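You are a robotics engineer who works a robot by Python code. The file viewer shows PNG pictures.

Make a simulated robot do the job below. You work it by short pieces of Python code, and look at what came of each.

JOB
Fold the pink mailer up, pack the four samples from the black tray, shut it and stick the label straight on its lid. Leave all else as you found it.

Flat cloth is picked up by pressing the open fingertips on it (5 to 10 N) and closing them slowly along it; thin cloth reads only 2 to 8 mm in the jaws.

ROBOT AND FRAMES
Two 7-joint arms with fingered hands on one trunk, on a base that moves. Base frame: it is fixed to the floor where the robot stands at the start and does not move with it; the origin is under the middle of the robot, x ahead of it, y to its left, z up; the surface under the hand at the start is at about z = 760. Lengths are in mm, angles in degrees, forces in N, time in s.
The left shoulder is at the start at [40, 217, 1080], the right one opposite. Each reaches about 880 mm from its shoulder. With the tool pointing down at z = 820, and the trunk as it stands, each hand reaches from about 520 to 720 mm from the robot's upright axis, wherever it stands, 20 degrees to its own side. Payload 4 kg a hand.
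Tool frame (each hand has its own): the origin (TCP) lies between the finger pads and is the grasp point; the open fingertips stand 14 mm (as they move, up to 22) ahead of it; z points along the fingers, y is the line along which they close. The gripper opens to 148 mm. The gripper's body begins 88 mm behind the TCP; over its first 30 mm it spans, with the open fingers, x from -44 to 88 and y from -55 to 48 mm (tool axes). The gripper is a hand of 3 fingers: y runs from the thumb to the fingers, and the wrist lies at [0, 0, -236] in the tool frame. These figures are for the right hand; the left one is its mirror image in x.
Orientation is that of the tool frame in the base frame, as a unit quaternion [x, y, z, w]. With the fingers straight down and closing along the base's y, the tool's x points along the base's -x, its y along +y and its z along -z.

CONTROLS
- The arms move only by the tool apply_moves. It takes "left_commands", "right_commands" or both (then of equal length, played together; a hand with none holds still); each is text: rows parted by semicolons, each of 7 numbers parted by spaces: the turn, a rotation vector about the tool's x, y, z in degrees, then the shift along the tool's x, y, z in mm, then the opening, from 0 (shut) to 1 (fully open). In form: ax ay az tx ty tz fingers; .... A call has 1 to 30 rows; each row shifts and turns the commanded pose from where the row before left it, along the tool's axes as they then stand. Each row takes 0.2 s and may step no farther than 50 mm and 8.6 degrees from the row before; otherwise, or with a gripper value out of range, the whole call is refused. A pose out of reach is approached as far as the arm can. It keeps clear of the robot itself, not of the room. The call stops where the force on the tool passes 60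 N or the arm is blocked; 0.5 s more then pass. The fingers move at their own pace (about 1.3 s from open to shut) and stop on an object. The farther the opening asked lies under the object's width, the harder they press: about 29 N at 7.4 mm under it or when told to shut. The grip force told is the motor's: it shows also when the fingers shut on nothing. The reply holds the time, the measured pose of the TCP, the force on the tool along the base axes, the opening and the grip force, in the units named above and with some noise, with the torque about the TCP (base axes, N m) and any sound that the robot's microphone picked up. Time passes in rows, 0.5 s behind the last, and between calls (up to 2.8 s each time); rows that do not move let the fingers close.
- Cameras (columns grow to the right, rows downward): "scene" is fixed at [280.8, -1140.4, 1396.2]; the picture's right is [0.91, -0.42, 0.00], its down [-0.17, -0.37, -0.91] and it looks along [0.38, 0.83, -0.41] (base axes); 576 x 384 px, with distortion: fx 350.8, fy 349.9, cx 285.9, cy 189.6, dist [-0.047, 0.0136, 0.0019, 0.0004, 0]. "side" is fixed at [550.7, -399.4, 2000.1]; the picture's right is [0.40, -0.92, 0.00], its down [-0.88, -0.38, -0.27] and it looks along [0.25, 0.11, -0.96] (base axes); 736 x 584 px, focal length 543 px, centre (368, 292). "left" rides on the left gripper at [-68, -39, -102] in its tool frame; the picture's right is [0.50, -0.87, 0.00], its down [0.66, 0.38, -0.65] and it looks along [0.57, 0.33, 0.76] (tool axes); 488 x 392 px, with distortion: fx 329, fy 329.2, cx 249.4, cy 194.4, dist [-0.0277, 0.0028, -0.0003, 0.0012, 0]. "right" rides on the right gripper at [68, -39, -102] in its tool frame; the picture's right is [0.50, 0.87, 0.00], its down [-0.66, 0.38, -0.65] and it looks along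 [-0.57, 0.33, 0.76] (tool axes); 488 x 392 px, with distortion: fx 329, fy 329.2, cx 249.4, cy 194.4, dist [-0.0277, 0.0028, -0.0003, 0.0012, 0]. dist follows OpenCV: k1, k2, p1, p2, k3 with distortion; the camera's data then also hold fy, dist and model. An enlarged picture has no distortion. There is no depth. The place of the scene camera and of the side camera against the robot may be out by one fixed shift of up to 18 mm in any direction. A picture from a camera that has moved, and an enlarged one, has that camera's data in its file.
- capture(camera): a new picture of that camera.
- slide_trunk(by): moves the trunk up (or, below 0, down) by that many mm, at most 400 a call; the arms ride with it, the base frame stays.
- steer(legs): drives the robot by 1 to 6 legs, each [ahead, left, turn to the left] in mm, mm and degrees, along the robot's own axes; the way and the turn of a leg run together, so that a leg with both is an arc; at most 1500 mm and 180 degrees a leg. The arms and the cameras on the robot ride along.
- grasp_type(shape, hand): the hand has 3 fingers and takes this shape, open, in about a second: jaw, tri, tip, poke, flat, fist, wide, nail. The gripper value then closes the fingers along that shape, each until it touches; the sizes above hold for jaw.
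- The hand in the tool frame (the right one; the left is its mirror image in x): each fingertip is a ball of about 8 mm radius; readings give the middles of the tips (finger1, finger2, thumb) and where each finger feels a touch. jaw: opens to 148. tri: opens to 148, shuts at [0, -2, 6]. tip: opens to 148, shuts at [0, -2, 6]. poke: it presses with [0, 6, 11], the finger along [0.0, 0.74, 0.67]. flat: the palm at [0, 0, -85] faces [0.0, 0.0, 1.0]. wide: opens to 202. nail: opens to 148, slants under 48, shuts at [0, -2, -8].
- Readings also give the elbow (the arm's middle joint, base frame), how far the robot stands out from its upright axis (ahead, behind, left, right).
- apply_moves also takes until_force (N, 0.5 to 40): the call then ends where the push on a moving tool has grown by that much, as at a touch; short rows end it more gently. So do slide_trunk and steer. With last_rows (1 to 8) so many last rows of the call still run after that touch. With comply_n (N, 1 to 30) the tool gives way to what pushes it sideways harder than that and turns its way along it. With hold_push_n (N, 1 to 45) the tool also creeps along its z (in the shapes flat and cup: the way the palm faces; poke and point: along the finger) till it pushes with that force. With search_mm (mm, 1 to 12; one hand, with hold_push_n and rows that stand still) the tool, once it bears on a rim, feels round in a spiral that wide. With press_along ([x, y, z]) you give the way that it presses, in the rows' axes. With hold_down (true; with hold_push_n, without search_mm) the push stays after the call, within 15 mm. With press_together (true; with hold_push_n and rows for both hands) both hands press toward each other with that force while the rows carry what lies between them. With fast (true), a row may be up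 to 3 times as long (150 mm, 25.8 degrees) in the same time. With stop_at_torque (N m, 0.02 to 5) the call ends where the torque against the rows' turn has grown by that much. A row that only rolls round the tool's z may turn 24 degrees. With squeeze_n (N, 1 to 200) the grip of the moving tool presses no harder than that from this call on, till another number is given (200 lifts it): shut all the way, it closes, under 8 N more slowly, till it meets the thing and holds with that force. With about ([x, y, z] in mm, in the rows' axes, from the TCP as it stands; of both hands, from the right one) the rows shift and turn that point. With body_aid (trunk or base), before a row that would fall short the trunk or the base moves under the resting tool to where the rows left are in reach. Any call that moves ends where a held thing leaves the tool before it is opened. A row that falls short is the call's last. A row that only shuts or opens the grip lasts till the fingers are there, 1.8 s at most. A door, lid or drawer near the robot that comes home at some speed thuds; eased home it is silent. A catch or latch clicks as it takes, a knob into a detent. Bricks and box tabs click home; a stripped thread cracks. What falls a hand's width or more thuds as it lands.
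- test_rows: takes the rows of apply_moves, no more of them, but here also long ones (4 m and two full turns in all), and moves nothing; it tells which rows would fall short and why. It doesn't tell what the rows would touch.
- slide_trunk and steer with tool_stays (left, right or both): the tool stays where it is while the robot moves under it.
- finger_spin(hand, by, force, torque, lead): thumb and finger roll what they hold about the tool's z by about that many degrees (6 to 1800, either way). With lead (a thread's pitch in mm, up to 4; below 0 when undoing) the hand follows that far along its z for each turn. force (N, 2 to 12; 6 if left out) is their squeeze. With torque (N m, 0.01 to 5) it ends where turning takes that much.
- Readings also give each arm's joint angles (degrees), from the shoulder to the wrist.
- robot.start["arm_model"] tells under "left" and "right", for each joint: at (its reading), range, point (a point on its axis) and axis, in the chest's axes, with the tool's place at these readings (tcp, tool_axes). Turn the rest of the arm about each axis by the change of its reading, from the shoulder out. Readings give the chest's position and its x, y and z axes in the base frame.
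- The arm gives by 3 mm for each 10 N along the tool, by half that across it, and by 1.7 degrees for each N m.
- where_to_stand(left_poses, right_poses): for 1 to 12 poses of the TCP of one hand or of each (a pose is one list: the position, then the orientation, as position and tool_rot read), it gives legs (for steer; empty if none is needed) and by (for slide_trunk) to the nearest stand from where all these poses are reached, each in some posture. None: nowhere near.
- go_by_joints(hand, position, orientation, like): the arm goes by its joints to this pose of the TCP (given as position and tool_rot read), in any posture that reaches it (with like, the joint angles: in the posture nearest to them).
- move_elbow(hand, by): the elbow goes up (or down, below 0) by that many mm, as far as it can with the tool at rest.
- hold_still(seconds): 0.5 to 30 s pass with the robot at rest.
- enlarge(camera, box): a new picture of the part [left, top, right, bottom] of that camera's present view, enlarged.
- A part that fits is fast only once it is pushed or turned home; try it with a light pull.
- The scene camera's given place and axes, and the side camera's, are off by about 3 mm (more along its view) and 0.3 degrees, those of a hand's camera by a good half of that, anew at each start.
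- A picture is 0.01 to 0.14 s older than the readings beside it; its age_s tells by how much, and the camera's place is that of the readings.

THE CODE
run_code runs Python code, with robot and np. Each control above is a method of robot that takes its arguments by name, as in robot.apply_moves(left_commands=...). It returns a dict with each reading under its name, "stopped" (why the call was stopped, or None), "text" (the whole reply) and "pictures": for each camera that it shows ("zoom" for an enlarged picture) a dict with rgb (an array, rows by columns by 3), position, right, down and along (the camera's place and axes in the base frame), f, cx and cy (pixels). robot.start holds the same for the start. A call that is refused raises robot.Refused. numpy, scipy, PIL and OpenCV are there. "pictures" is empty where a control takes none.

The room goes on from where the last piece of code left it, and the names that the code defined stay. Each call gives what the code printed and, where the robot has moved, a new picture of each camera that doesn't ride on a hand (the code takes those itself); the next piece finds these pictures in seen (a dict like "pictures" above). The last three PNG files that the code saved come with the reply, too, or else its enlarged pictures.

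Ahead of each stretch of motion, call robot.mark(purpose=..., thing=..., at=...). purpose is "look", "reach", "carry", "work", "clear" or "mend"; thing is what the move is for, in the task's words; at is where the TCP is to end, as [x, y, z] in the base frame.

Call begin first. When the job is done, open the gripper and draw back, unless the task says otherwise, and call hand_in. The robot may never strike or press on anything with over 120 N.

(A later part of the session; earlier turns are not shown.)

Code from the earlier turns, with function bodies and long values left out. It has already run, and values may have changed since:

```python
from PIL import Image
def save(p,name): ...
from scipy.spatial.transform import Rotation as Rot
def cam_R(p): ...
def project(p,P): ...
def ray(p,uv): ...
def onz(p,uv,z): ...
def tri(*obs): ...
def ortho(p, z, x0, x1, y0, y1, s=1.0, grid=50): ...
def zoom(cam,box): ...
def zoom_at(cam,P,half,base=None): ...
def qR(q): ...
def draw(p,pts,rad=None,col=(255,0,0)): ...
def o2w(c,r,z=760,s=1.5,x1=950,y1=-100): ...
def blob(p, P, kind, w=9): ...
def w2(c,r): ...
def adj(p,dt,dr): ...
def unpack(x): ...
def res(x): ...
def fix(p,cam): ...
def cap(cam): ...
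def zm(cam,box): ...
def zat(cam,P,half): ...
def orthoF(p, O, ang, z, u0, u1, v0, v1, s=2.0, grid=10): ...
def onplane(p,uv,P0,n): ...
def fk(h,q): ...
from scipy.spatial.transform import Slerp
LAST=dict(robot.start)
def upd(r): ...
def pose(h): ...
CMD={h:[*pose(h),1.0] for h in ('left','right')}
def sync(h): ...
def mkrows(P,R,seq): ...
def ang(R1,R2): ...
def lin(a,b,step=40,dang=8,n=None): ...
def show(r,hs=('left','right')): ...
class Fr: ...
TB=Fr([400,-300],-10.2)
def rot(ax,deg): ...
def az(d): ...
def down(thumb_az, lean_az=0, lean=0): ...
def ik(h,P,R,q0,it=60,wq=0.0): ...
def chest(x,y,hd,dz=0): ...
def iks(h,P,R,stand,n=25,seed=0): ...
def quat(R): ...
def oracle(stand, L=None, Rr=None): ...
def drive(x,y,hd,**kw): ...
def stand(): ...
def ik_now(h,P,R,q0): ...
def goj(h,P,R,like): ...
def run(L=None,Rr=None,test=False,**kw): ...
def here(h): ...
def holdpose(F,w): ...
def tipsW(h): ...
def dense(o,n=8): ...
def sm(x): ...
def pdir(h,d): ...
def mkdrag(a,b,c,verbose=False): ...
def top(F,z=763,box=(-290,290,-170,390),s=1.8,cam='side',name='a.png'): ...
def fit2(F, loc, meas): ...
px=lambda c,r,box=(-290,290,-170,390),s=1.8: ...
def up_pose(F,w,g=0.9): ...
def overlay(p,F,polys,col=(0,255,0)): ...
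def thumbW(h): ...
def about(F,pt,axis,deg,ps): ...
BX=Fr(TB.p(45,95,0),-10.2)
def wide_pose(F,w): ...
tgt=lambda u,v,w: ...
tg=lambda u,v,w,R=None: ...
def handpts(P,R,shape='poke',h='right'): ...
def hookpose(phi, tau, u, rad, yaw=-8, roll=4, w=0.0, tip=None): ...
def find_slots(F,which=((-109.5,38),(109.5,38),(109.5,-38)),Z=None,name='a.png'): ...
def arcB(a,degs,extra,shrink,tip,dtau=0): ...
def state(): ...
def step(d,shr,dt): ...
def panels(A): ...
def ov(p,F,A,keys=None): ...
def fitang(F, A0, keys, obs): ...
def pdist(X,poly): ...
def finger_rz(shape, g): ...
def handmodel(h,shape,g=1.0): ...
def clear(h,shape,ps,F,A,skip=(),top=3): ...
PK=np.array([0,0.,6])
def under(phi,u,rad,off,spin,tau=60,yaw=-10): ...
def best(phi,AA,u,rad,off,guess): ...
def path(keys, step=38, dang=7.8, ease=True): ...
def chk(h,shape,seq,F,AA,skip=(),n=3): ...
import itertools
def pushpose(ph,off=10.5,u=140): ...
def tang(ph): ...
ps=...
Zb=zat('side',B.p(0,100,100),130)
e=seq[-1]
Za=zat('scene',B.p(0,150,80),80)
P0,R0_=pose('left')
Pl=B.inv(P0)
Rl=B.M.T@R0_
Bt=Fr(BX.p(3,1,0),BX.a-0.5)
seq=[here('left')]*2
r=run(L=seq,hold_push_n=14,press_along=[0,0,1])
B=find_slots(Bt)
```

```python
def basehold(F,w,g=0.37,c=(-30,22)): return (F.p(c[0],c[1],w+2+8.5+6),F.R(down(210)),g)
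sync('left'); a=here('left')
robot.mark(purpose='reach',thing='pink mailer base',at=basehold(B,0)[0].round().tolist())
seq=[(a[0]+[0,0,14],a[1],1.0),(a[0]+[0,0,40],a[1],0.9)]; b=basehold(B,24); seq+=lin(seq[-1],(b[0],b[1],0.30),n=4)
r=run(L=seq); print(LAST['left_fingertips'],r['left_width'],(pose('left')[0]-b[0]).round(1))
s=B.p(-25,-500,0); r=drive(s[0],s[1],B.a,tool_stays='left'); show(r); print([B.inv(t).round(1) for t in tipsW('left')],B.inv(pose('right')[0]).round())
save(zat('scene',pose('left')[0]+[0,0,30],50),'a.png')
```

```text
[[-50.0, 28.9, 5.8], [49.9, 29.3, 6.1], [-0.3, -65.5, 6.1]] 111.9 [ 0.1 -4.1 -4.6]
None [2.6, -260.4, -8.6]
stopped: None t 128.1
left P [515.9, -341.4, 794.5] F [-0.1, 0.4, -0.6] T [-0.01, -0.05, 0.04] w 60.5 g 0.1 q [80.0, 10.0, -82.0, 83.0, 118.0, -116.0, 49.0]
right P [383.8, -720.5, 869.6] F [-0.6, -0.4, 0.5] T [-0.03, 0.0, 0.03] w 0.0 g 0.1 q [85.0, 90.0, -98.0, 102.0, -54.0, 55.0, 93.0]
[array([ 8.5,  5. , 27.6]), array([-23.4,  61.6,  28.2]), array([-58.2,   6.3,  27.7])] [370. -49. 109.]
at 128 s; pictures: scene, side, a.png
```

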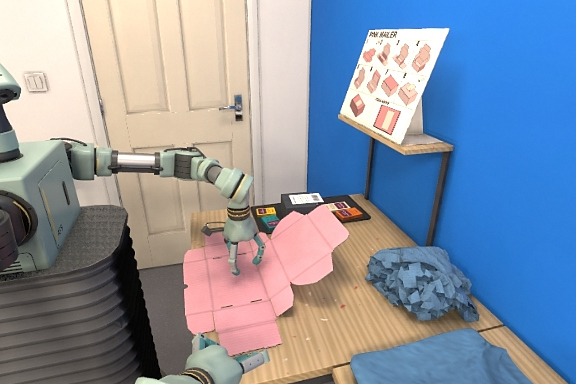

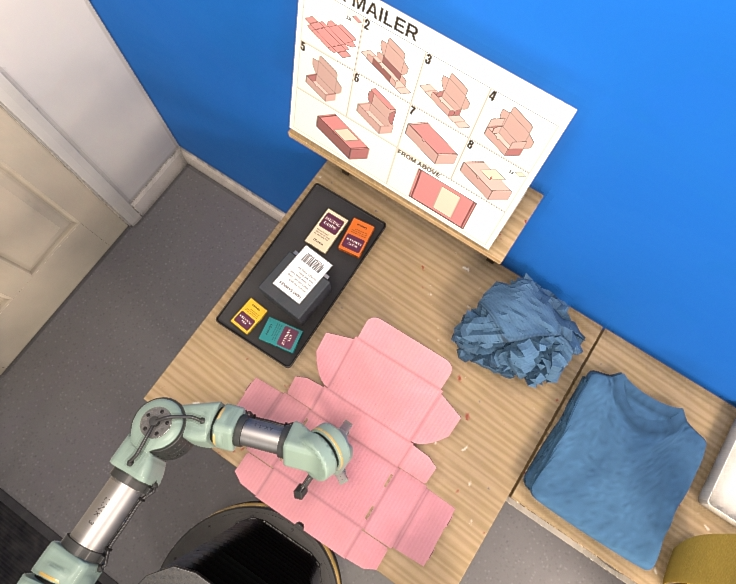

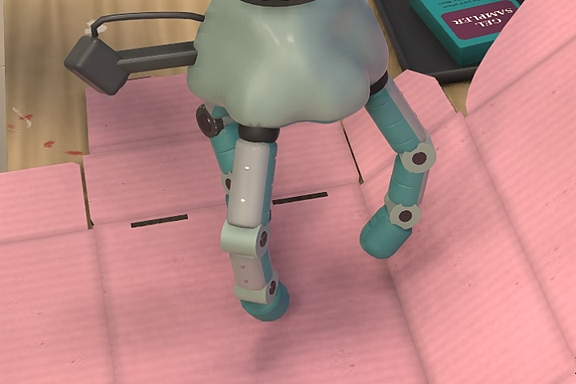

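```python
robot.mark(purpose='work',thing='pink mailer base',at=basehold(B,0)[0].round().tolist())
hp=lambda w:basehold(B,w,0.30,(-28,24))
r=run(L=[hp(6)]); r=run(L=[hp(2),hp(0),hp(-2),hp(-2)],hold_push_n=24,press_along=[0,0,1],hold_down=True); print(r['left_ft_force'],[B.inv(t).round(1) for t in tipsW('left')],r.get('left_touch'))
B=find_slots(B,name=None)
def hh(ps,h='right',shape='poke',oshape='jaw',og=None,ops=None):
    o='left' if h=='right' else 'right'; L,N=handmodel(h,shape,ps[2]); X=ps[0]+L[:,:3]@ps[1].T
    P,R=pose(o) if ops is None else ops[:2]; L2,N2=handmodel(o,oshape,LAST[o+'_width']/148 if og is None else og); Y=P+L2[:,:3]@R.T
    d=np.linalg.norm(X[:,None]-Y[None],axis=2)-L[:,3:]-L2[:,3]; i,j=np.unravel_index(d.argmin(),d.shape); return round(float(d.min()),1),N[i],N2[j]
def Fpose(th,u=55,rad=58,off=10,azw=-48,tau=None):
    if tau is None: tau=np.interp(th,[0,60,100,142],[68,66,52,32])
    R=B.R(down(azw,azw,tau)); T=np.array([u,-72,0.5])+rot('u',-th)@np.array([0,-rad,-off])
    return (B.p(T)-R@PK,R,1.0)
A={'B':38,'L':-2}
for th in (0,15,30,45,60,75,90,105,120,135,142):
    ps=Fpose(th); print(th,[c for c in clear('right','poke',ps,B,{**A,'F':th},skip=('th0.0',),top=40) if c[2]!='table' or th>20][:2],hh(ps),B.inv(ps[0]-236*ps[1][:,2]).round())
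print(TB.inv(B.p(55,-130,0)))
```

```text
[-3.7, 5.6, 24.2] [array([-5.4,  7.4, 11.4]), array([-30.1,  51.8,  10. ]), array([-61.5,   4.8,  10.3])] [[-22.3, 16.1, 13.0], [22.2, 16.1, 12.8], [-1.0, -38.3, 12.4]]
(-109.5, 38) size 18.0 21.5; (109.5, 38) size 5.0 30.25; (109.5, -38) size 5.25 30.25; fit [0.1 0.2] -0.12 res [0.1 0.1]
0 [(0.1, 'th0.5', 'F'), (0.6, 'f20.0', 'F')] (122.0, 'th0.0', 'f11.0') [ 205. -297.   81.]
15 [(-0.7, 'f20.0', 'F'), (2.0, 'th0.5', 'F')] (118.1, 'th0.0', 'f11.5') [ 205. -297.   98.]
30 [(0.2, 'f20.0', 'F'), (0.8, 'f20.5', 'F')] (110.7, 'th0.0', 'f12.0') [ 204. -293.  115.]
45 [(1.0, 'f20.5', 'F'), (2.8, 'f20.0', 'F')] (100.7, 'th0.0', 'f12.0') [ 203. -285.  131.]
60 [(2.9, 'f20.5', 'F'), (5.9, 'th0.5', 'F')] (89.0, 'th0.0', 'f12.0') [ 203. -274.  144.]
75 [(6.1, 'th0.5', 'F'), (6.9, 'f20.5', 'F')] (76.1, 'th0.0', 'f12.0') [ 196. -254.  172.]
90 [(6.2, 'th0.5', 'F'), (11.2, 'f20.5', 'F')] (62.3, 'th0.0', 'f12.0') [ 188. -230.  196.]
105 [(6.3, 'th0.5', 'F'), (14.5, 'th1.0', 'F')] (48.5, 'th0.0', 'f12.0') [ 178. -204.  216.]
120 [(6.3, 'th0.5', 'F'), (14.6, 'th1.0', 'F')] (36.0, 'th0.0', 'f12.0') [ 164. -173.  234.]
135 [(6.3, 'th0.5', 'F'), (14.6, 'th1.0', 'F')] (23.8, 'f12.0', 'cam') [ 149. -142.  246.]
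142 [(6.3, 'th0.5', 'F'), (14.6, 'th1.0', 'F')] (20.2, 'f12.0', 'cam') [ 141. -128.  249.]
[103.90193542 -30.70520415   0.        ]
at 130 s; pictures: scene, side, 293_zoom.png
```

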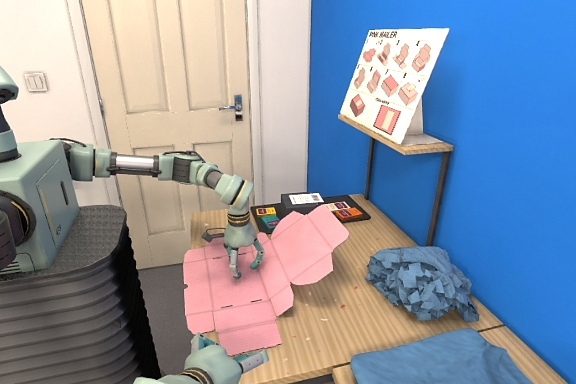

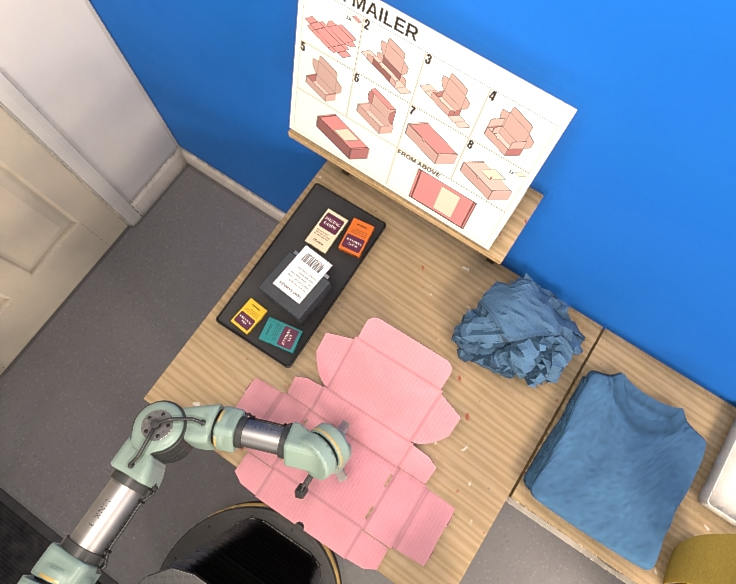

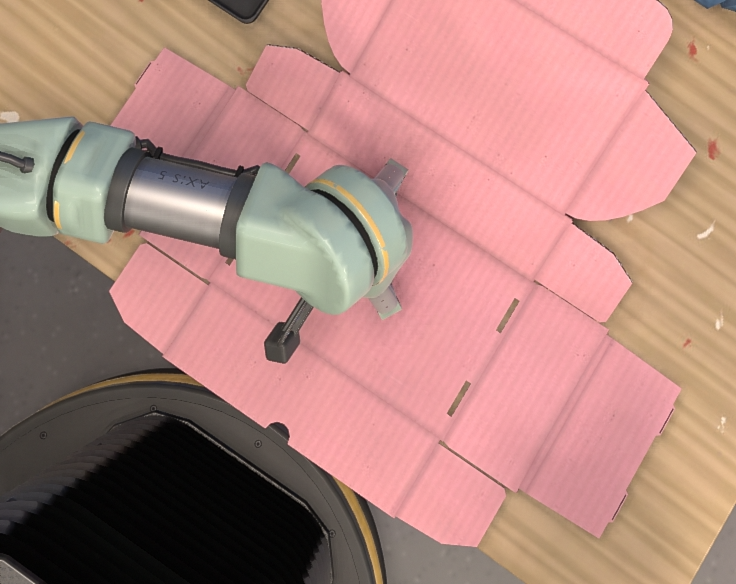

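```python
def tabd(ps,h='right',shape='poke'):
    L,N=handmodel(h,shape,ps[2]); X=(ps[0]+L[:,:3]@ps[1].T-TB.O)@TB.M
    d=np.linalg.norm(np.maximum(np.maximum([-395,-22,-80]-X,X-[385,700,-1]),0),axis=1)-L[:,3]; return round(float(d.min()),1),N[d.argmin()]
def Fpose(th,u=62,rad=None,off=10,azw=-50,tau=None):
    if tau is None: tau=np.interp(th,[0,30,60,100,146],[76,74,66,52,34])
    if rad is None: rad=np.interp(th,[0,20,50],[62,60,56])
    R=B.R(down(azw,azw,tau)); T=np.array([u,-72,0.5])+rot('u',-th)@np.array([0,-rad,-off])
    return (B.p(T)-R@PK,R,1.0)
for th in (0,10,20,30,45,60,90,120,144):
    ps=Fpose(th); print(th,[c for c in clear('right','poke',ps,B,{**A,'F':th},skip=('th0.0',),top=60) if c[2]!='table'][:1],tabd(ps),hh(ps,og=0.33))
sync('right'); a=here('right'); f0=Fpose(0,off=15)
k1=(B.p(230,-175,75),B.R(down(-40,-40,64)),1.0); k2=(f0[0]+B.d([35,-40,8]),f0[1],1.0); k3=(f0[0]+B.d([10,-16,0]),f0[1],1.0)
app=path([a,k1,k2,k3,f0]); print(min(tabd(p) for p in app),min([c for c in clear('right','poke',p,B,A,top=60) if c[2]!='table'][0] for p in app))
ths=[6,14,24,35,47,59,71,83,95,107,118,128,136,141,143]; arc=[Fpose(t) for t in ths]
ok=run(Rr=app+arc,test=True)
```

```text
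0 [(0.3, 'f20.0', 'F')] (3.5, 'th0.0') (129.9, 'th0.0', 'f11.5')
10 [(-0.4, 'f20.5', 'F')] (3.5, 'th0.0') (126.3, 'th0.0', 'f12.0')
20 [(-0.9, 'f20.5', 'F')] (7.3, 'th0.0') (120.7, 'th0.0', 'f12.0')
30 [(-1.5, 'f20.5', 'F')] (13.2, 'th0.5') (114.2, 'th0.0', 'f12.0')
45 [(-0.9, 'f20.5', 'F')] (22.1, 'th0.5') (103.4, 'th0.0', 'f12.0')
60 [(1.5, 'f20.5', 'F')] (31.3, 'th1.0') (92.0, 'th0.0', 'f12.0')
90 [(6.5, 'th0.5', 'F')] (47.3, 'th0.5') (67.1, 'th0.0', 'f12.0')
120 [(6.4, 'th0.5', 'F')] (46.0, 'th0.0') (43.0, 'th0.0', 'f12.0')
144 [(6.0, 'th0.5', 'F')] (33.5, 'th0.0') (28.4, 'f12.0', 'cam')
(3.5, 'th0.0') (-4.6, 'f20.5', 'F')
right hand would fall short: row 10, 11, 12, 13, 14, 15, 16, 17, 18, 19, 20, 21, 22, 23, 24, 25 (row 10: the arm would meet the robot's body; short by 34.0 mm and 4.0 degrees; another posture of the arm reaches the last pose; with body_aid the robot looks for a place from which the rows are in reach)
at 130 s; pictures: scene, side
```

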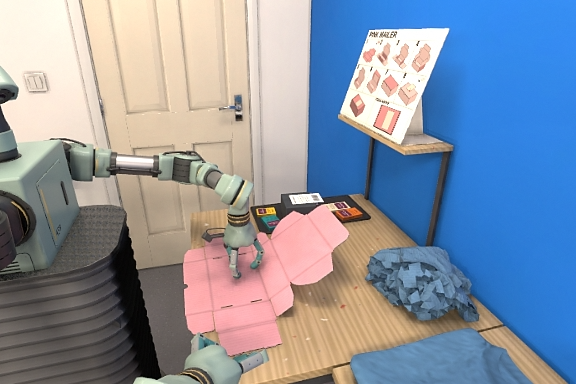

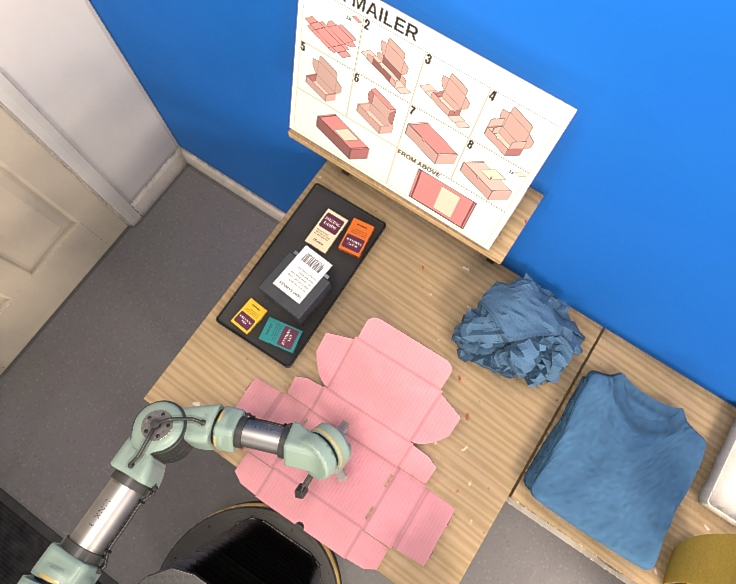

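```python
def mkF(u,azw,t0,roll):
    def Fp(th,off=10):
        tau=np.interp(th,[0,30,60,100,146],[t0,t0,t0-4,50,34]); rad=np.interp(th,[0,20,50],[62,60,57]); uu=np.interp(th,[0,60,146],[u,u,u-15])
        R=B.R(down(azw,azw,tau))@rot([0,0,1],roll*np.interp(th,[60,130],[1,0])); T=np.array([uu,-72,0.5])+rot('u',-th)@np.array([0,-rad,-off])
        return (B.p(T)-R@PK,R,1.0)
    return Fp
def tst(L=None,Rr=None):
    import io,contextlib
    f=io.StringIO()
    with contextlib.redirect_stdout(f): ok=run(L=L,Rr=Rr,test=True)
    return 'OK' if ok else f.getvalue()[:150]
def mkapp(Fp):
    f0=Fp(0,15); k1=(B.p(240,-170,70),f0[1],1.0); k2=(f0[0]+B.d([35,-32,8]),f0[1],1.0); k3=(f0[0]+B.d([8,-16,0]),f0[1],1.0)
    return path([here('right'),k1,k2,k3,f0])
for u,azw,t0,roll in itertools.product((95,),(-25,-35,-43),(62,74),(-25,0,25)):
    Fp=mkF(u,azw,t0,roll); c=min([c for c in clear('right','poke',Fp(th),B,{**A,'F':th},skip=('th0.0',),top=60) if c[2]!='table'][0] for th in (0,20,40,60,90))
    print(u,azw,t0,roll,c,tabd(Fp(0,15)),tst(Rr=mkapp(Fp)+[Fp(t) for t in ths]) if c[0]>-6 else '')
```

```text
95 -25 62 -25 (-1.6, 'th0.5', 'F') (2.7, 'th0.0') OK
95 -25 62 0 (-1.1, 'th0.5', 'F') (2.7, 'th0.0') OK
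95 -25 62 25 (-4.1, 'f20.0', 'EFr') (-5.2, 'f20.5') OK
95 -25 74 -25 (0.7, 'th0.5', 'F') (2.7, 'th0.0') OK
95 -25 74 0 (-4.3, 'f20.0', 'EFr') (-0.6, 'f20.5') OK
95 -25 74 25 (-10.5, 'f20.0', 'EFr') (-10.5, 'f20.5') 
95 -35 62 -25 (-1.6, 'th0.5', 'F') (2.7, 'th0.0') OK
95 -35 62 0 (-1.1, 'th0.5', 'F') (2.7, 'th0.0') OK
95 -35 62 25 (-3.7, 'f20.0', 'EFr') (-4.1, 'f21.0') OK
95 -35 74 -25 (0.7, 'th0.5', 'F') (2.7, 'th0.0') right hand would fall short: row 21, 22, 23, 24, 25 (row 21: joint 3, 5 at its end (1 is at the shoulder); short by 10.0 mm and 5.0 degrees; another p
95 -35 74 0 (-2.6, 'f20.0', 'EFr') (2.3, 'f20.5') right hand would fall short: row 21, 22, 23, 24 (row 21: joint 3, 5 at its end (1 is at the shoulder); short by 10.0 mm and 4.0 degrees; another postu
95 -35 74 25 (-9.9, 'f20.5', 'EFr') (-10.5, 'f21.0') 
95 -43 62 -25 (-1.6, 'th0.5', 'F') (2.7, 'th0.0') right hand would fall short: row 14, 15, 16, 18 (row 14: joint 4 at its end (1 is at the shoulder); short by 5.0 mm and 0.0 degrees; another posture o
95 -43 62 0 (-1.0, 'th0.5', 'F') (2.7, 'th0.0') right hand would fall short: row 10, 14, 15, 16, 17 (row 10: the arm would meet the robot's body; short by 6.0 mm and 0.0 degrees; another posture of 
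95 -43 62 25 (-4.6, 'f20.5', 'EFr') (-3.6, 'f21.0') right hand would fall short: row 14, 15, 16, 18 (row 14: joint 4 at its end (1 is at the shoulder); short by 5.0 mm and 0.0 degrees; another posture o
95 -43 74 -25 (0.7, 'th0.5', 'F') (2.7, 'th0.0') right hand would fall short: row 21, 22, 23, 24, 25 (row 21: joint 3, 4, 5 at its end (1 is at the shoulder); short by 6.0 mm and 3.0 degrees; another
95 -43 74 0 (0.2, 'f20.0', 'EFr') (2.7, 'th0.0') right hand would fall short: row 10, 19, 23, 24, 25 (row 10: the arm would meet the robot's body; short by 4.0 mm and 0.0 degrees; another posture of 
95 -43 74 25 (-10.3, 'f20.5', 'EFr') (-6.4, 'f21.5')
at 130 s; pictures: scene, side
```

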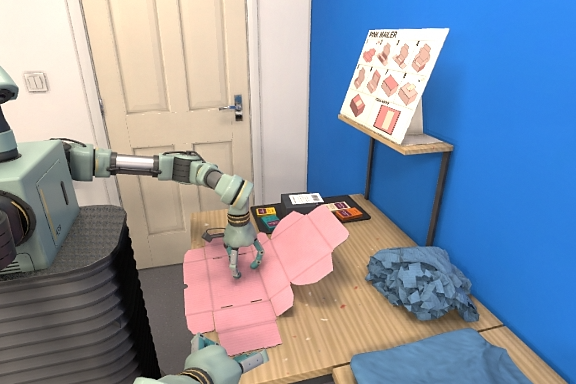

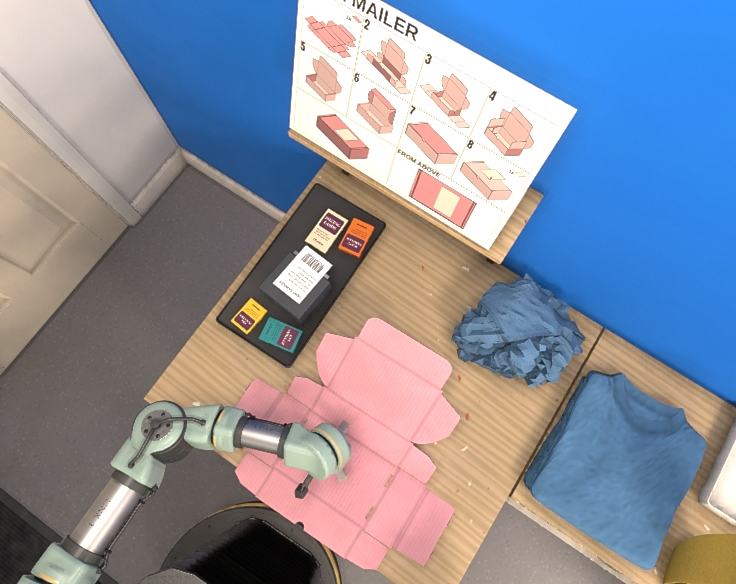

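```python
r=run(L=[here('left')]*2,hold_push_n=31,press_along=[0,0,1],hold_down=True); print([B.inv(t).round(1) for t in tipsW('left')])
def Fp(th,off=10):
    tau=np.interp(th,[0,30,60,100,146],[66,66,62,50,34]); rad=np.interp(th,[0,20,50],[62.5,60,57]); uu=np.interp(th,[0,35,90,146],[85,85,58,58])
    R=B.R(down(-30,-30,tau))@rot([0,0,1],-22*np.interp(th,[60,130],[1,0])); T=np.array([uu,-72,0.5])+rot('u',-th)@np.array([0,-rad,-off])
    return (B.p(T)-R@PK,R,1.0)
app=mkapp(Fp); arc=[Fp(t) for t in ths]
print(tst(Rr=app+arc),min(tabd(p) for p in app),min([c for c in clear('right','poke',p,B,A,top=60) if c[2]!='table'][0] for p in app),hh(arc[-1],og=0.33))
robot.mark(purpose='reach',thing='pink mailer front wall',at=app[-1][0].round().tolist())
r=run(Rr=app); show(r,['right']); print(B.inv(thumbW('right')).round(1),TB.inv(r['right_elbow']).round())
save(cap('right'),'a.png'); save(zat('side',thumbW('right'),45),'b.png')
```

```text
[array([-4.6,  7.9, 12.2]), array([-30.4,  52.9,  12.8]), array([-62.2,   4.9,  12.2])]
OK (3.5, 'th0.0') (1.0, 'f20.0', 'EFr') (29.4, 'th0.0', 'f12.0')
stopped: None t 135.3
right P [337.1, -429.9, 745.4] F [0.1, 0.0, 0.3] T [-0.03, 0.04, -0.01] w 0.0 g 0.0 q [71.0, 63.0, -127.0, 132.0, 116.0, 27.0, -98.0]
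   left_still pressing with : 31
   left_touch : [[-22.7, 17.0, 12.0], [22.7, 16.6, 12.1], [-1.1, -40.0, 12.7]]
   right joints allow a turn about the tool's z of : [310.0, -80.0]
[  84.7 -136.   -17.8] [ 557. -174.  238.]
at 135 s; pictures: scene, side, a.png, b.png
```

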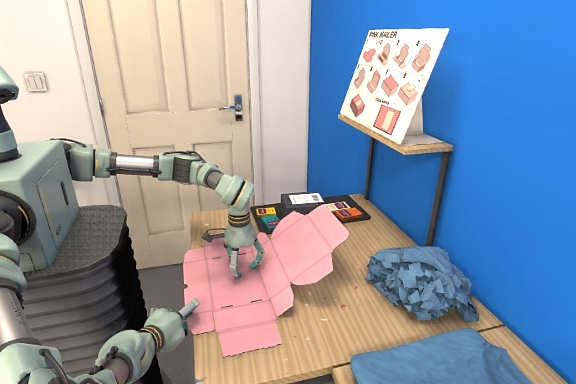

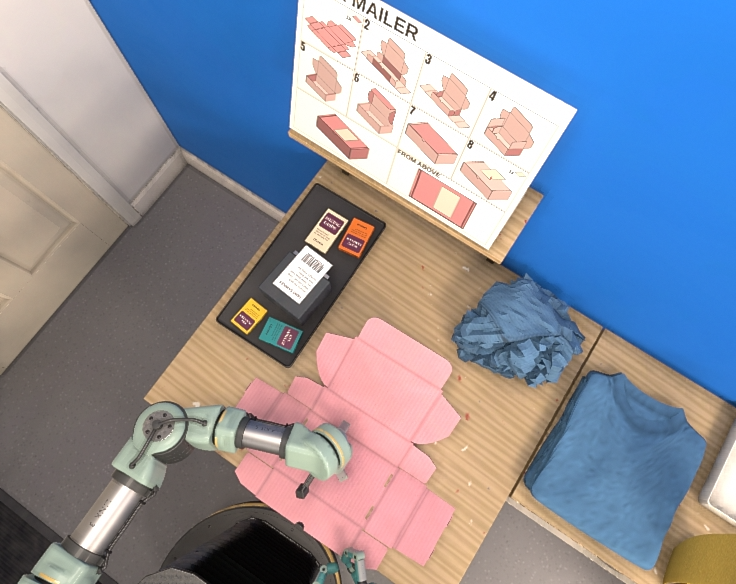

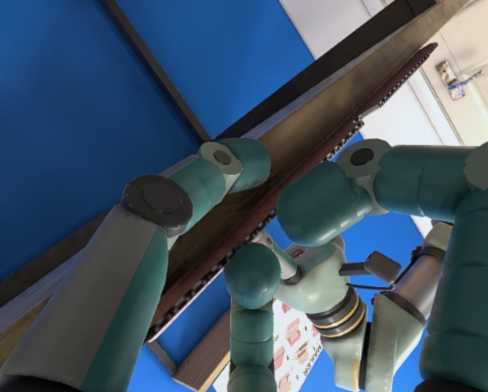

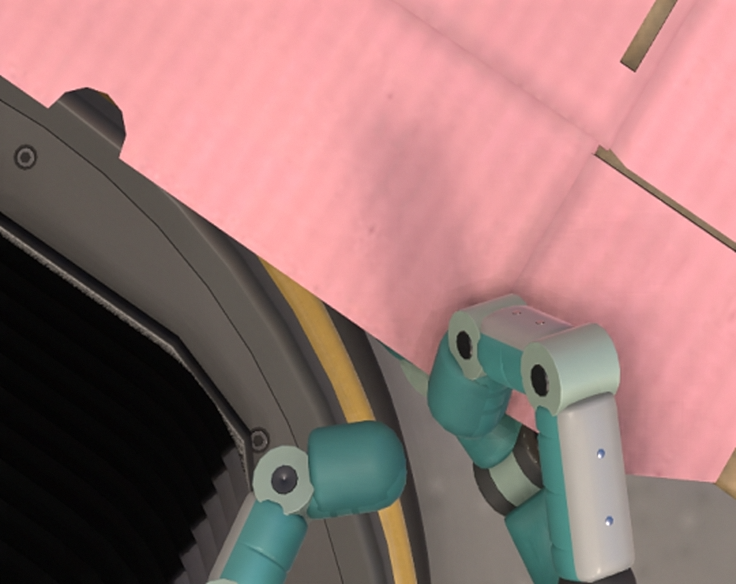

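```python
print(min([c for c in clear('right','poke',Fp(th),B,{**A,'F':th},skip=('th0',),top=60) if c[2]!='table'][0]+(th,) for th in ths))
robot.mark(purpose='work',thing='pink mailer front wall',at=arc[-1][0].round().tolist())
r=run(Rr=arc+[arc[-1]]*2); show(r,['right']); print(B.inv(thumbW('right')).round(1),B.M.T@np.array(r['right_mean force']),TB.inv(r['right_elbow']).round())
Za=zat('scene',B.p(40,-30,30),45); Zb=zat('side',B.p(0,-30,30),100)
Image.fromarray(ov(Za,B,{'F':143},['F','EFr','base'])).save('a.png'); Image.fromarray(ov(Zb,B,{'F':143},['F','EFr','EFl','base'])).save('b.png')
```

```text
(1.3, 'th1.0', 'F', 6)
stopped: None t 138.0
right P [405.3, -412.0, 823.8] F [-3.9, 0.1, 0.8] T [-0.01, -0.02, 0.06] w 0.0 g 0.1 q [112.0, 43.0, -146.0, 136.0, 165.0, 28.0, -98.0]
   left_still pressing with : 31
   left_touch : [[-23.1, 15.9, 12.7], [23.1, 18.6, 11.8], [-1.6, -40.0, 12.7]]
   right_touch : [None, None, [-5.0, 4.8, 13.2]]
   right hand out of reach, approached as far as the arm can : row 10 (row 10: joint 3, 5 at its end (1 is at the shoulder); short by 6.0 mm and 3.0 degrees)
   right joints allow a turn about the tool's z of : [260.0, -70.0]
Traceback (most recent call last):
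  File "code71", line 4, in <module>
    r=run(Rr=arc+[arc[-1]]*2); show(r,['right']); print(B.inv(thumbW('right')).round(1),B.M.T@np.array(r['right_mean force']),TB.inv(r['right_elbow']).round())
                                                                                                       ~^^^^^^^^^^^^^^^^^^^^
KeyError: 'right_mean force'
at 138 s; pictures: scene, side
```

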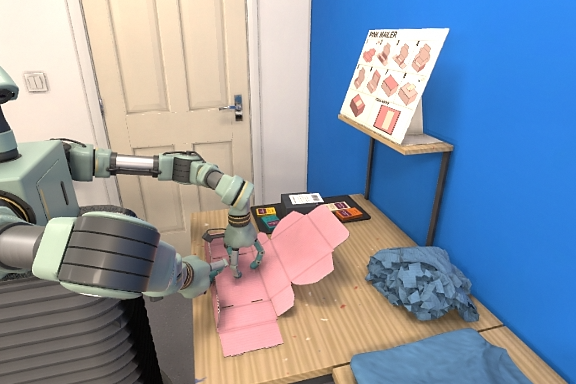

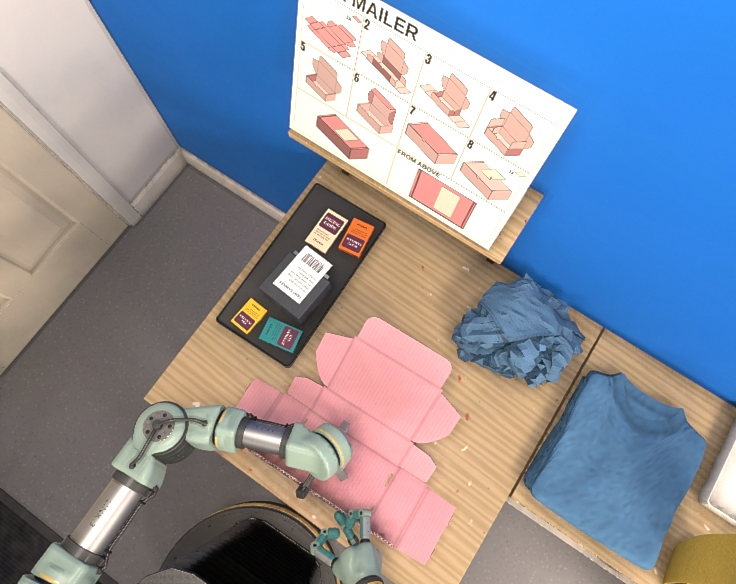

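```python
def run(L=None,Rr=None,test=False,**kw):
    n=max(len(L or []),len(Rr or [])); r=None
    S={h:list(s)+[s[-1]]*(n-len(s)) for h,s in (('left',L),('right',Rr)) if s}
    if test:
        k=int(np.ceil(n/30)); idx=sorted(set(list(range(k-1,n,k))+[n-1]))[-30:]
        a={h+'_commands':';'.join(mkrows(CMD[h][0],CMD[h][1],[s[i] for i in idx])) for h,s in S.items()}
        t=robot.test_rows(**a)['text']; print('\n'.join(l for l in t.split('\n') if 'fingertips at' not in l)); return 'every row is in reach' in t
    nc=int(np.ceil(n/30)); per=int(np.ceil(n/nc))
    for i in range(0,n,per):
        a={h+'_commands':';'.join(mkrows(CMD[h][0],CMD[h][1],s[i:i+per])) for h,s in S.items()}
        r=upd(robot.apply_moves(**a,**kw)); short=[(k,v) for k,v in r.items() if 'out of reach' in k]
        if short: print('SHORT',short)
        for h,s in S.items():
            CMD[h]=list(s[i:i+per][-1])
            if r['stopped'] or short or 'hold_push_n' in kw or 'comply_n' in kw: sync(h)
        if r['stopped'] or short: break
    return r
sync('right'); a=here('right'); t=B.inv(thumbW('right')); print(t,np.degrees(np.arctan2(t[2]-.5,-(t[1]+72)))+10, LAST['right_elbow'])
B=find_slots(B,which=((109.5,38),(-109.5,38)),name=None)
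def Fp2(th,R,u=58,off=10,rad=57): return (B.p(np.array([u,-72,0.5])+rot('u',-th)@np.array([0,-rad,-off]))-R@PK,R,1.0)
for az_,tau in ((-30,52),(-30,60),(-20,52),(-40,60),(-20,62)):
    R=B.R(down(az_,az_,tau))@rot([0,0,1],-8); seq=[Fp2(th,Slerp([0,1],Rot.from_matrix([a[1],R]))(min(1,(i+1)/3)).as_matrix()) for i,th in enumerate((113,122,130,137,141,143))]
    print(az_,tau,tst(Rr=seq),clear('right','poke',seq[-1],B,{**A,'F':143},skip=('th0',),top=1))
```

```text
[ 56.83123671 -72.39296246  61.79135871] 99.63265977007309 [237.1, -754.0, 1157.6]
(109.5, 38) size 5.25 30.25; (-109.5, 38) size 17.5 19.75; fit [0.2 1.6] 0.0 res [0.]
-30 52 OK [(5.4, 'th1.0', 'F')]
-30 60 OK [(3.0, 'th1.0', 'F')]
-20 52 OK [(3.2, 'th1.0', 'F')]
-40 60 OK [(5.0, 'th1.0', 'F')]
-20 62 OK [(0.2, 'th1.0', 'F')]
at 138 s; pictures: scene, side, 323_zoom.png
```

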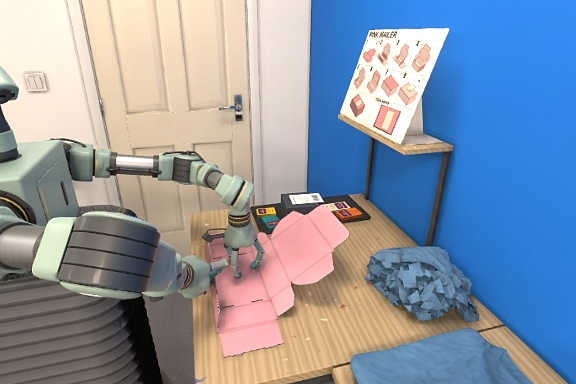

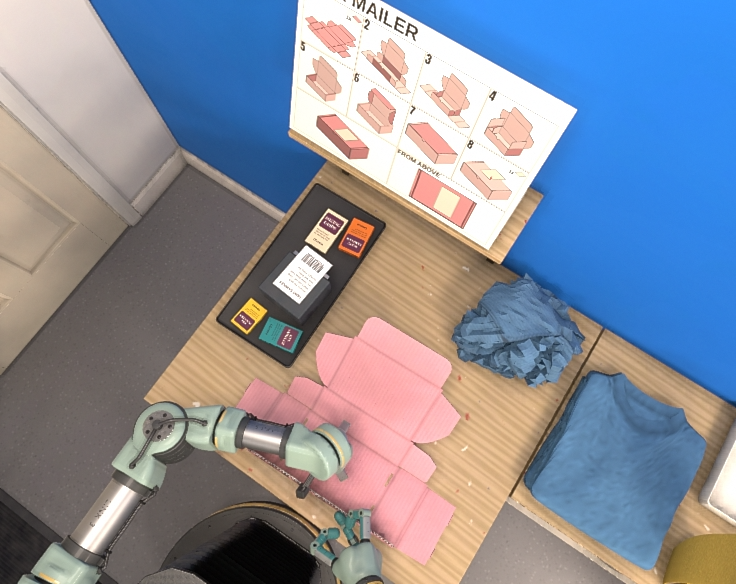

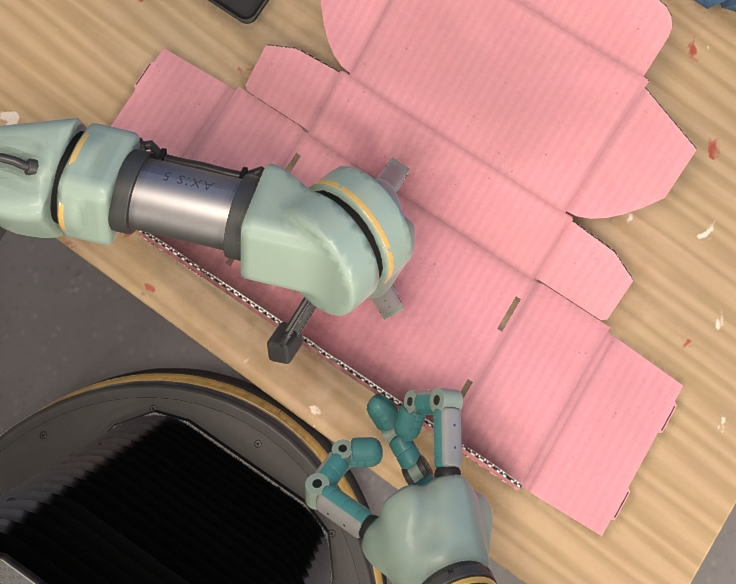

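```python
R=B.R(down(-30,-30,53))@rot([0,0,1],-8); seq=[Fp2(th,Slerp([0,1],Rot.from_matrix([a[1],R]))(min(1,(i+1)/3)).as_matrix(),rad=56) for i,th in enumerate((108,118,128,136,141,143))]
r=run(Rr=seq+[seq[-1]]*2); show(r,['right']); print(B.inv(thumbW('right')).round(1),(pose('right')[0]-seq[-1][0]).round(1),B.M.T@np.array(r['right_mean force']))
Za=zat('scene',B.p(100,-30,30),45); Zb=zat('side',B.p(0,-30,30),100)
Image.fromarray(ov(Za,B,{'F':143},['F','EFr','base'])).save('a.png'); Image.fromarray(ov(Zb,B,{'F':143},['F','EFr','EFl','base'])).save('b.png')
```

```text
stopped: None t 140.3
right P [442.6, -417.3, 807.1] F [-10.6, 0.1, 6.9] T [0.02, 0.08, 0.01] w 0.0 g 0.0 q [108.0, 43.0, -144.0, 127.0, 154.0, 22.0, -84.0]
   left_mean force : [0.5, 2.96, 30.06]
   left_still pressing with : 31
   left_touch : [[-24.5, 14.1, 12.1], [24.6, 17.5, 13.2], [-1.6, -38.4, 13.3]]
   right_mean force : [-10.36, -0.55, 5.77]
   right_touch : [None, None, [-5.3, -3.9, 9.9]]
   right joints allow a turn about the tool's z of : [260.0, -90.0]
[ 57.1 -34.8  44.7] [-2.4  1.4  0.3] [  2.12393419 -10.15485123   5.77      ]
at 140 s; pictures: scene, side, a.png, b.png
```

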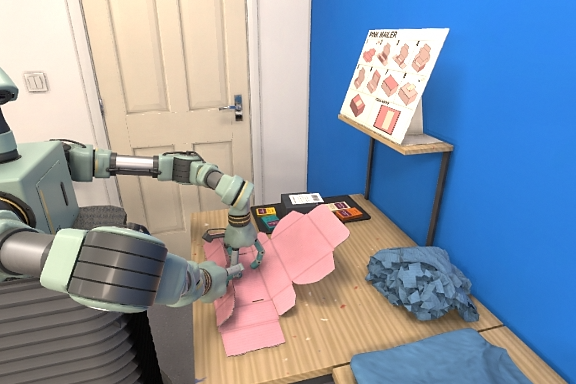

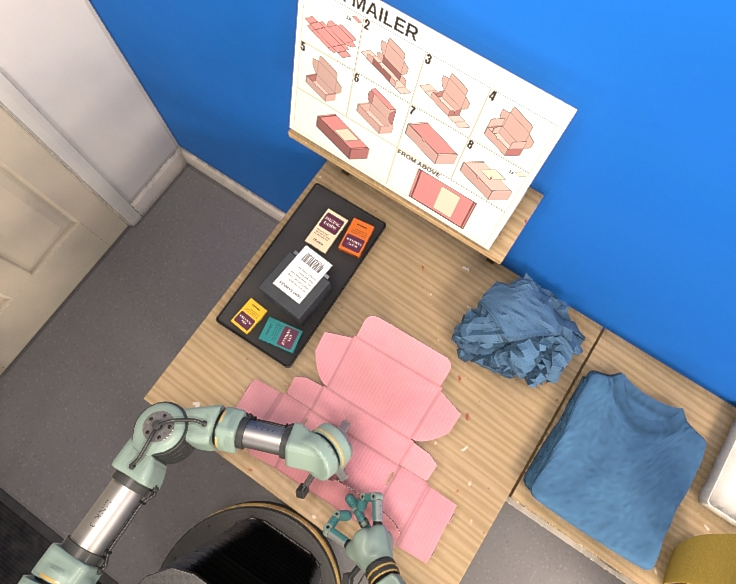

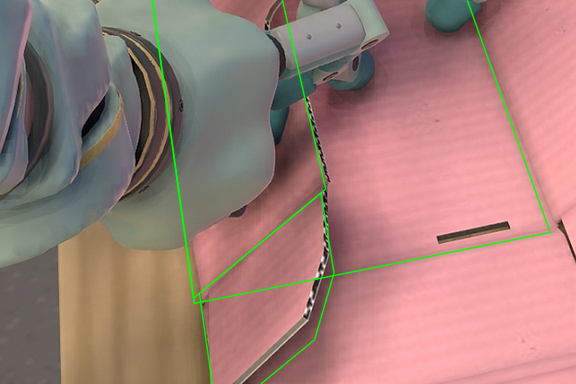

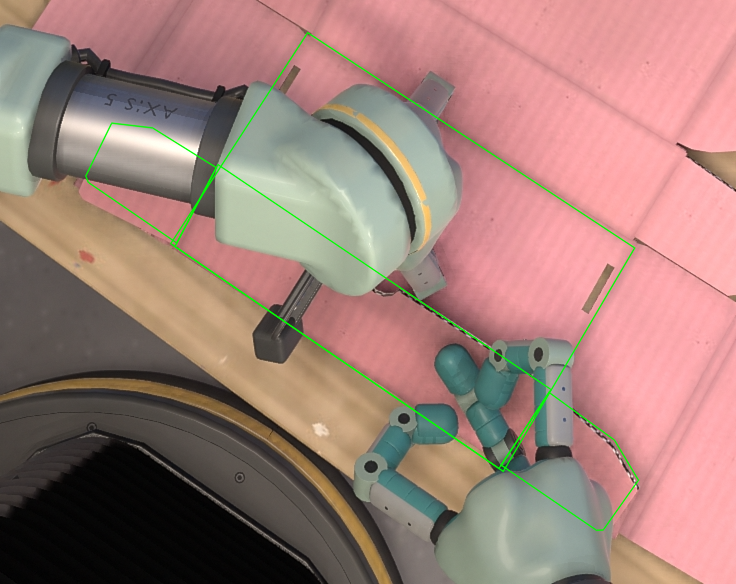

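```python
seq=[Fp2(th,R,rad=54,u=u) for th,u in ((130,58),(115,60),(100,66),(85,76),(72,95))]
robot.mark(purpose='clear',thing='pink mailer front wall',at=B.p(160,-105,40).round().tolist())
Re=B.R(down(-25,-25,55)); seq+=path([seq[-1],(B.p(160,-108,42)-Re@PK,Re,1.0)])
print(tst(Rr=seq)); r=run(Rr=seq); print(B.inv(thumbW('right')).round(1),r.get('right_touch'),np.round(r['right_joint angles']))
B=find_slots(B,which=((109.5,38),(109.5,-38)),name=None)
Za=zat('scene',B.p(100,-50,30),40); Zb=zat('side',B.p(0,-30,30),110)
Image.fromarray(ov(Za,B,{'F':90},['F','EFr','base'])).save('a.png'); Image.fromarray(ov(Zb,B,{'F':90},['F','EFr','EFl','base'])).save('b.png')
```

```text
right hand would fall short: row 7 (row 7: joint 3, 5 at its end (1 is at the shoulder); short by 27.0 mm and 3.0 degrees; another posture of the arm 
SHORT [('right hand out of reach, approached as far as the arm can', 'row 7 (row 7: joint 3, 5 at its end (1 is at the shoulder); short by 27.0 mm and 3.0 degrees)')]
[121.4 -99.3  42.7] None [ 108.   62. -147.  136.  164.   16. -103.]
(109.5, 38) size 5.5 30.25; (109.5, -38) size 5.5 30.25; fit [0.8 1.1] 1.09 res [0.1 0.1]
at 142 s; pictures: scene, side, a.png, b.png
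```

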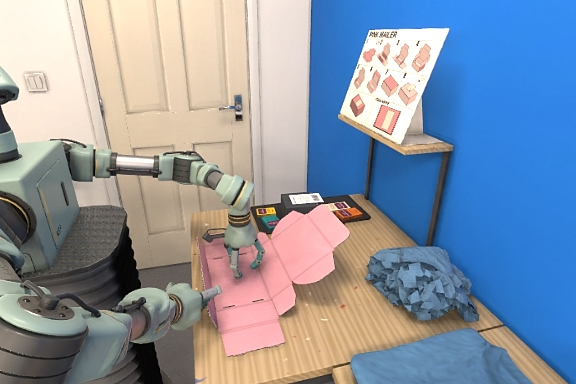

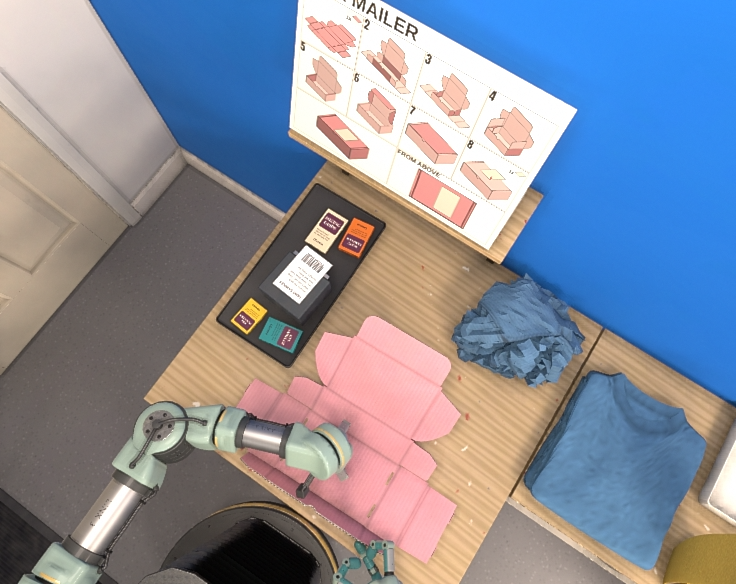

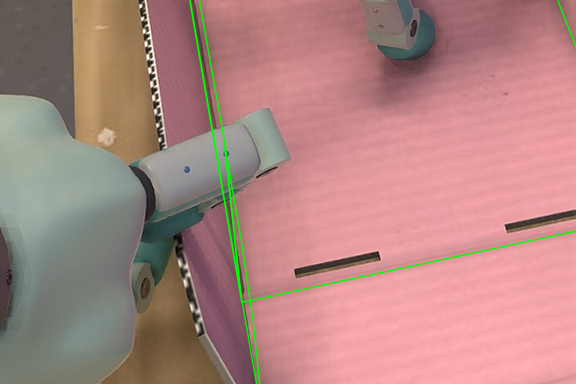

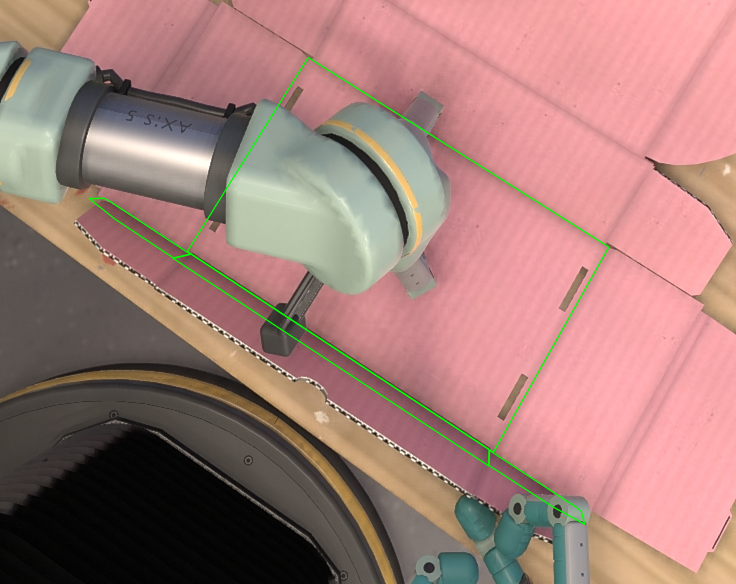

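```python
A={'B':38,'L':-2,'F':74}
Image.fromarray(ov(Zb,B,A,['F','EFr','EFl','B','EBr'])).save('a.png')
def orient(dw,tside):
    z=-np.array(dw,float); z/=np.linalg.norm(z); y=-np.array(tside,float); y-=z*(y@z); y/=np.linalg.norm(y); return np.array([np.cross(y,z),y,z]).T
def ppose(ph,u,rad,off,Rl):
    T=np.array([u,72,0.5])+rot('u',ph)@np.array([0,rad,-off]); R=B.R(Rl); return (B.p(T)-R@PK,R,1.0)
Rk=[(35,rot('u',32)@rot('w',-6)@down(0,0,64)),(65,rot('u',55)@rot('w',10)@down(0,0,82)),(95,orient((0.9,0.2,0.38),(0,1,-0.25))),(125,orient((0.82,0.2,0.52),(0,1,-0.1))),(152,orient((0.75,0.1,0.65),(0,1,0)))]
SlB=Slerp([k for k,_ in Rk],Rot.from_matrix([m for _,m in Rk]))
def Bp(ph,off=10,u=None):
    uu=np.interp(ph,[35,85,125],[140,138,95]) if u is None else u
    return ppose(ph,uu,np.interp(ph,[35,90,130],[99,97,78]),off,SlB(np.clip(ph,35,152)).as_matrix())
q=[35,60,-35,80,120,-70,-70]
for ph in (38,50,65,80,95,110,125,140,152):
    wf=np.interp(ph,[38,60,90,125],[0,4,12,0]); AA={**A,'B':ph-wf*0.35-1,'L':2,'Wr':wf}; ps=Bp(ph)
    q,e=ik_now('right',*ps[:2],q); print(ph,clear('right','poke',ps,B,AA,skip=('th0',),top=2),q.round(),round(e))
sync('right'); a=here('right')
for d in ([60,0,60],[80,40,80],[40,40,100],[100,60,40]):
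    print(d,tst(Rr=lin(a,(a[0]+B.d(d),a[1],1.0))))
sb=(B.p(235,120,105),Bp(38)[1],1.0); print(tst(Rr=path([a,(B.p(220,-60,95),a[1],1.0),sb])))
```

```text
38 [(-2.6, 'cam', 'table'), (3.3, 'cam', 'Ir')] [ 52.  30. -33.  52. 138. -85. -91.] 0
50 [(-0.9, 'f20.5', 'Wr'), (1.8, 'f20.0', 'Wr')] [  55.   28.  -31.   44.  146.  -99. -100.] 0
65 [(-8.6, 'f20.5', 'Wr'), (-5.8, 'f21.0', 'Wr')] [  61.   24.  -31.   32.  155. -118. -109.] 0
80 [(-9.6, 'f21.0', 'Wr'), (-8.8, 'f21.5', 'Wr')] [  62.   25.  -32.   36.  157. -126. -111.] 0
95 [(-3.1, 'f21.0', 'Wr'), (-3.0, 'f21.5', 'Wr')] [  61.   26.  -33.   45.  157. -130. -112.] 0
110 [(0.5, 'f10.0', 'Wr'), (2.0, 'f10.5', 'Wr')] [  56.   28.  -33.   59.  151. -124. -111.] 0
125 [(-7.2, 'f10.5', 'Wr'), (-0.2, 'f11.0', 'Wr')] [  53.   29.  -32.   69.  145. -121. -111.] 0
140 [(-5.5, 'f10.5', 'Wr'), (-3.7, 'f11.0', 'Wr')] [  49.   31.  -31.   79.  138. -117. -110.] 0
152 [(-6.6, 'f11.0', 'Wr'), (-2.6, 'f10.5', 'Wr')] [  46.   32.  -30.   86.  132. -114. -109.] 0
[60, 0, 60] right hand would fall short: row 1, 2, 3 (row 1: joint 3, 5 at its end (1 is at the shoulder); short by 26.0 mm and 0.0 degrees; another posture of th
[80, 40, 80] right hand would fall short: row 1, 2, 3 (row 1: joint 3, 5 at its end (1 is at the shoulder); short by 37.0 mm and 0.0 degrees; another posture of th
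[40, 40, 100] right hand would fall short: row 1, 2, 3 (row 1: joint 3, 5 at its end (1 is at the shoulder); short by 35.0 mm and 0.0 degrees; another posture of th
[100, 60, 40] right hand would fall short: row 1, 2, 3 (row 1: joint 3, 5 at its end (1 is at the shoulder); short by 22.0 mm and 1.0 degrees; another posture of th
right hand would fall short: row 1, 2, 3 (row 1: joint 3, 5 at its end (1 is at the shoulder); short by 32.0 mm and 0.0 degrees; another posture of th
at 142 s; pictures: scene, side, a.png
```

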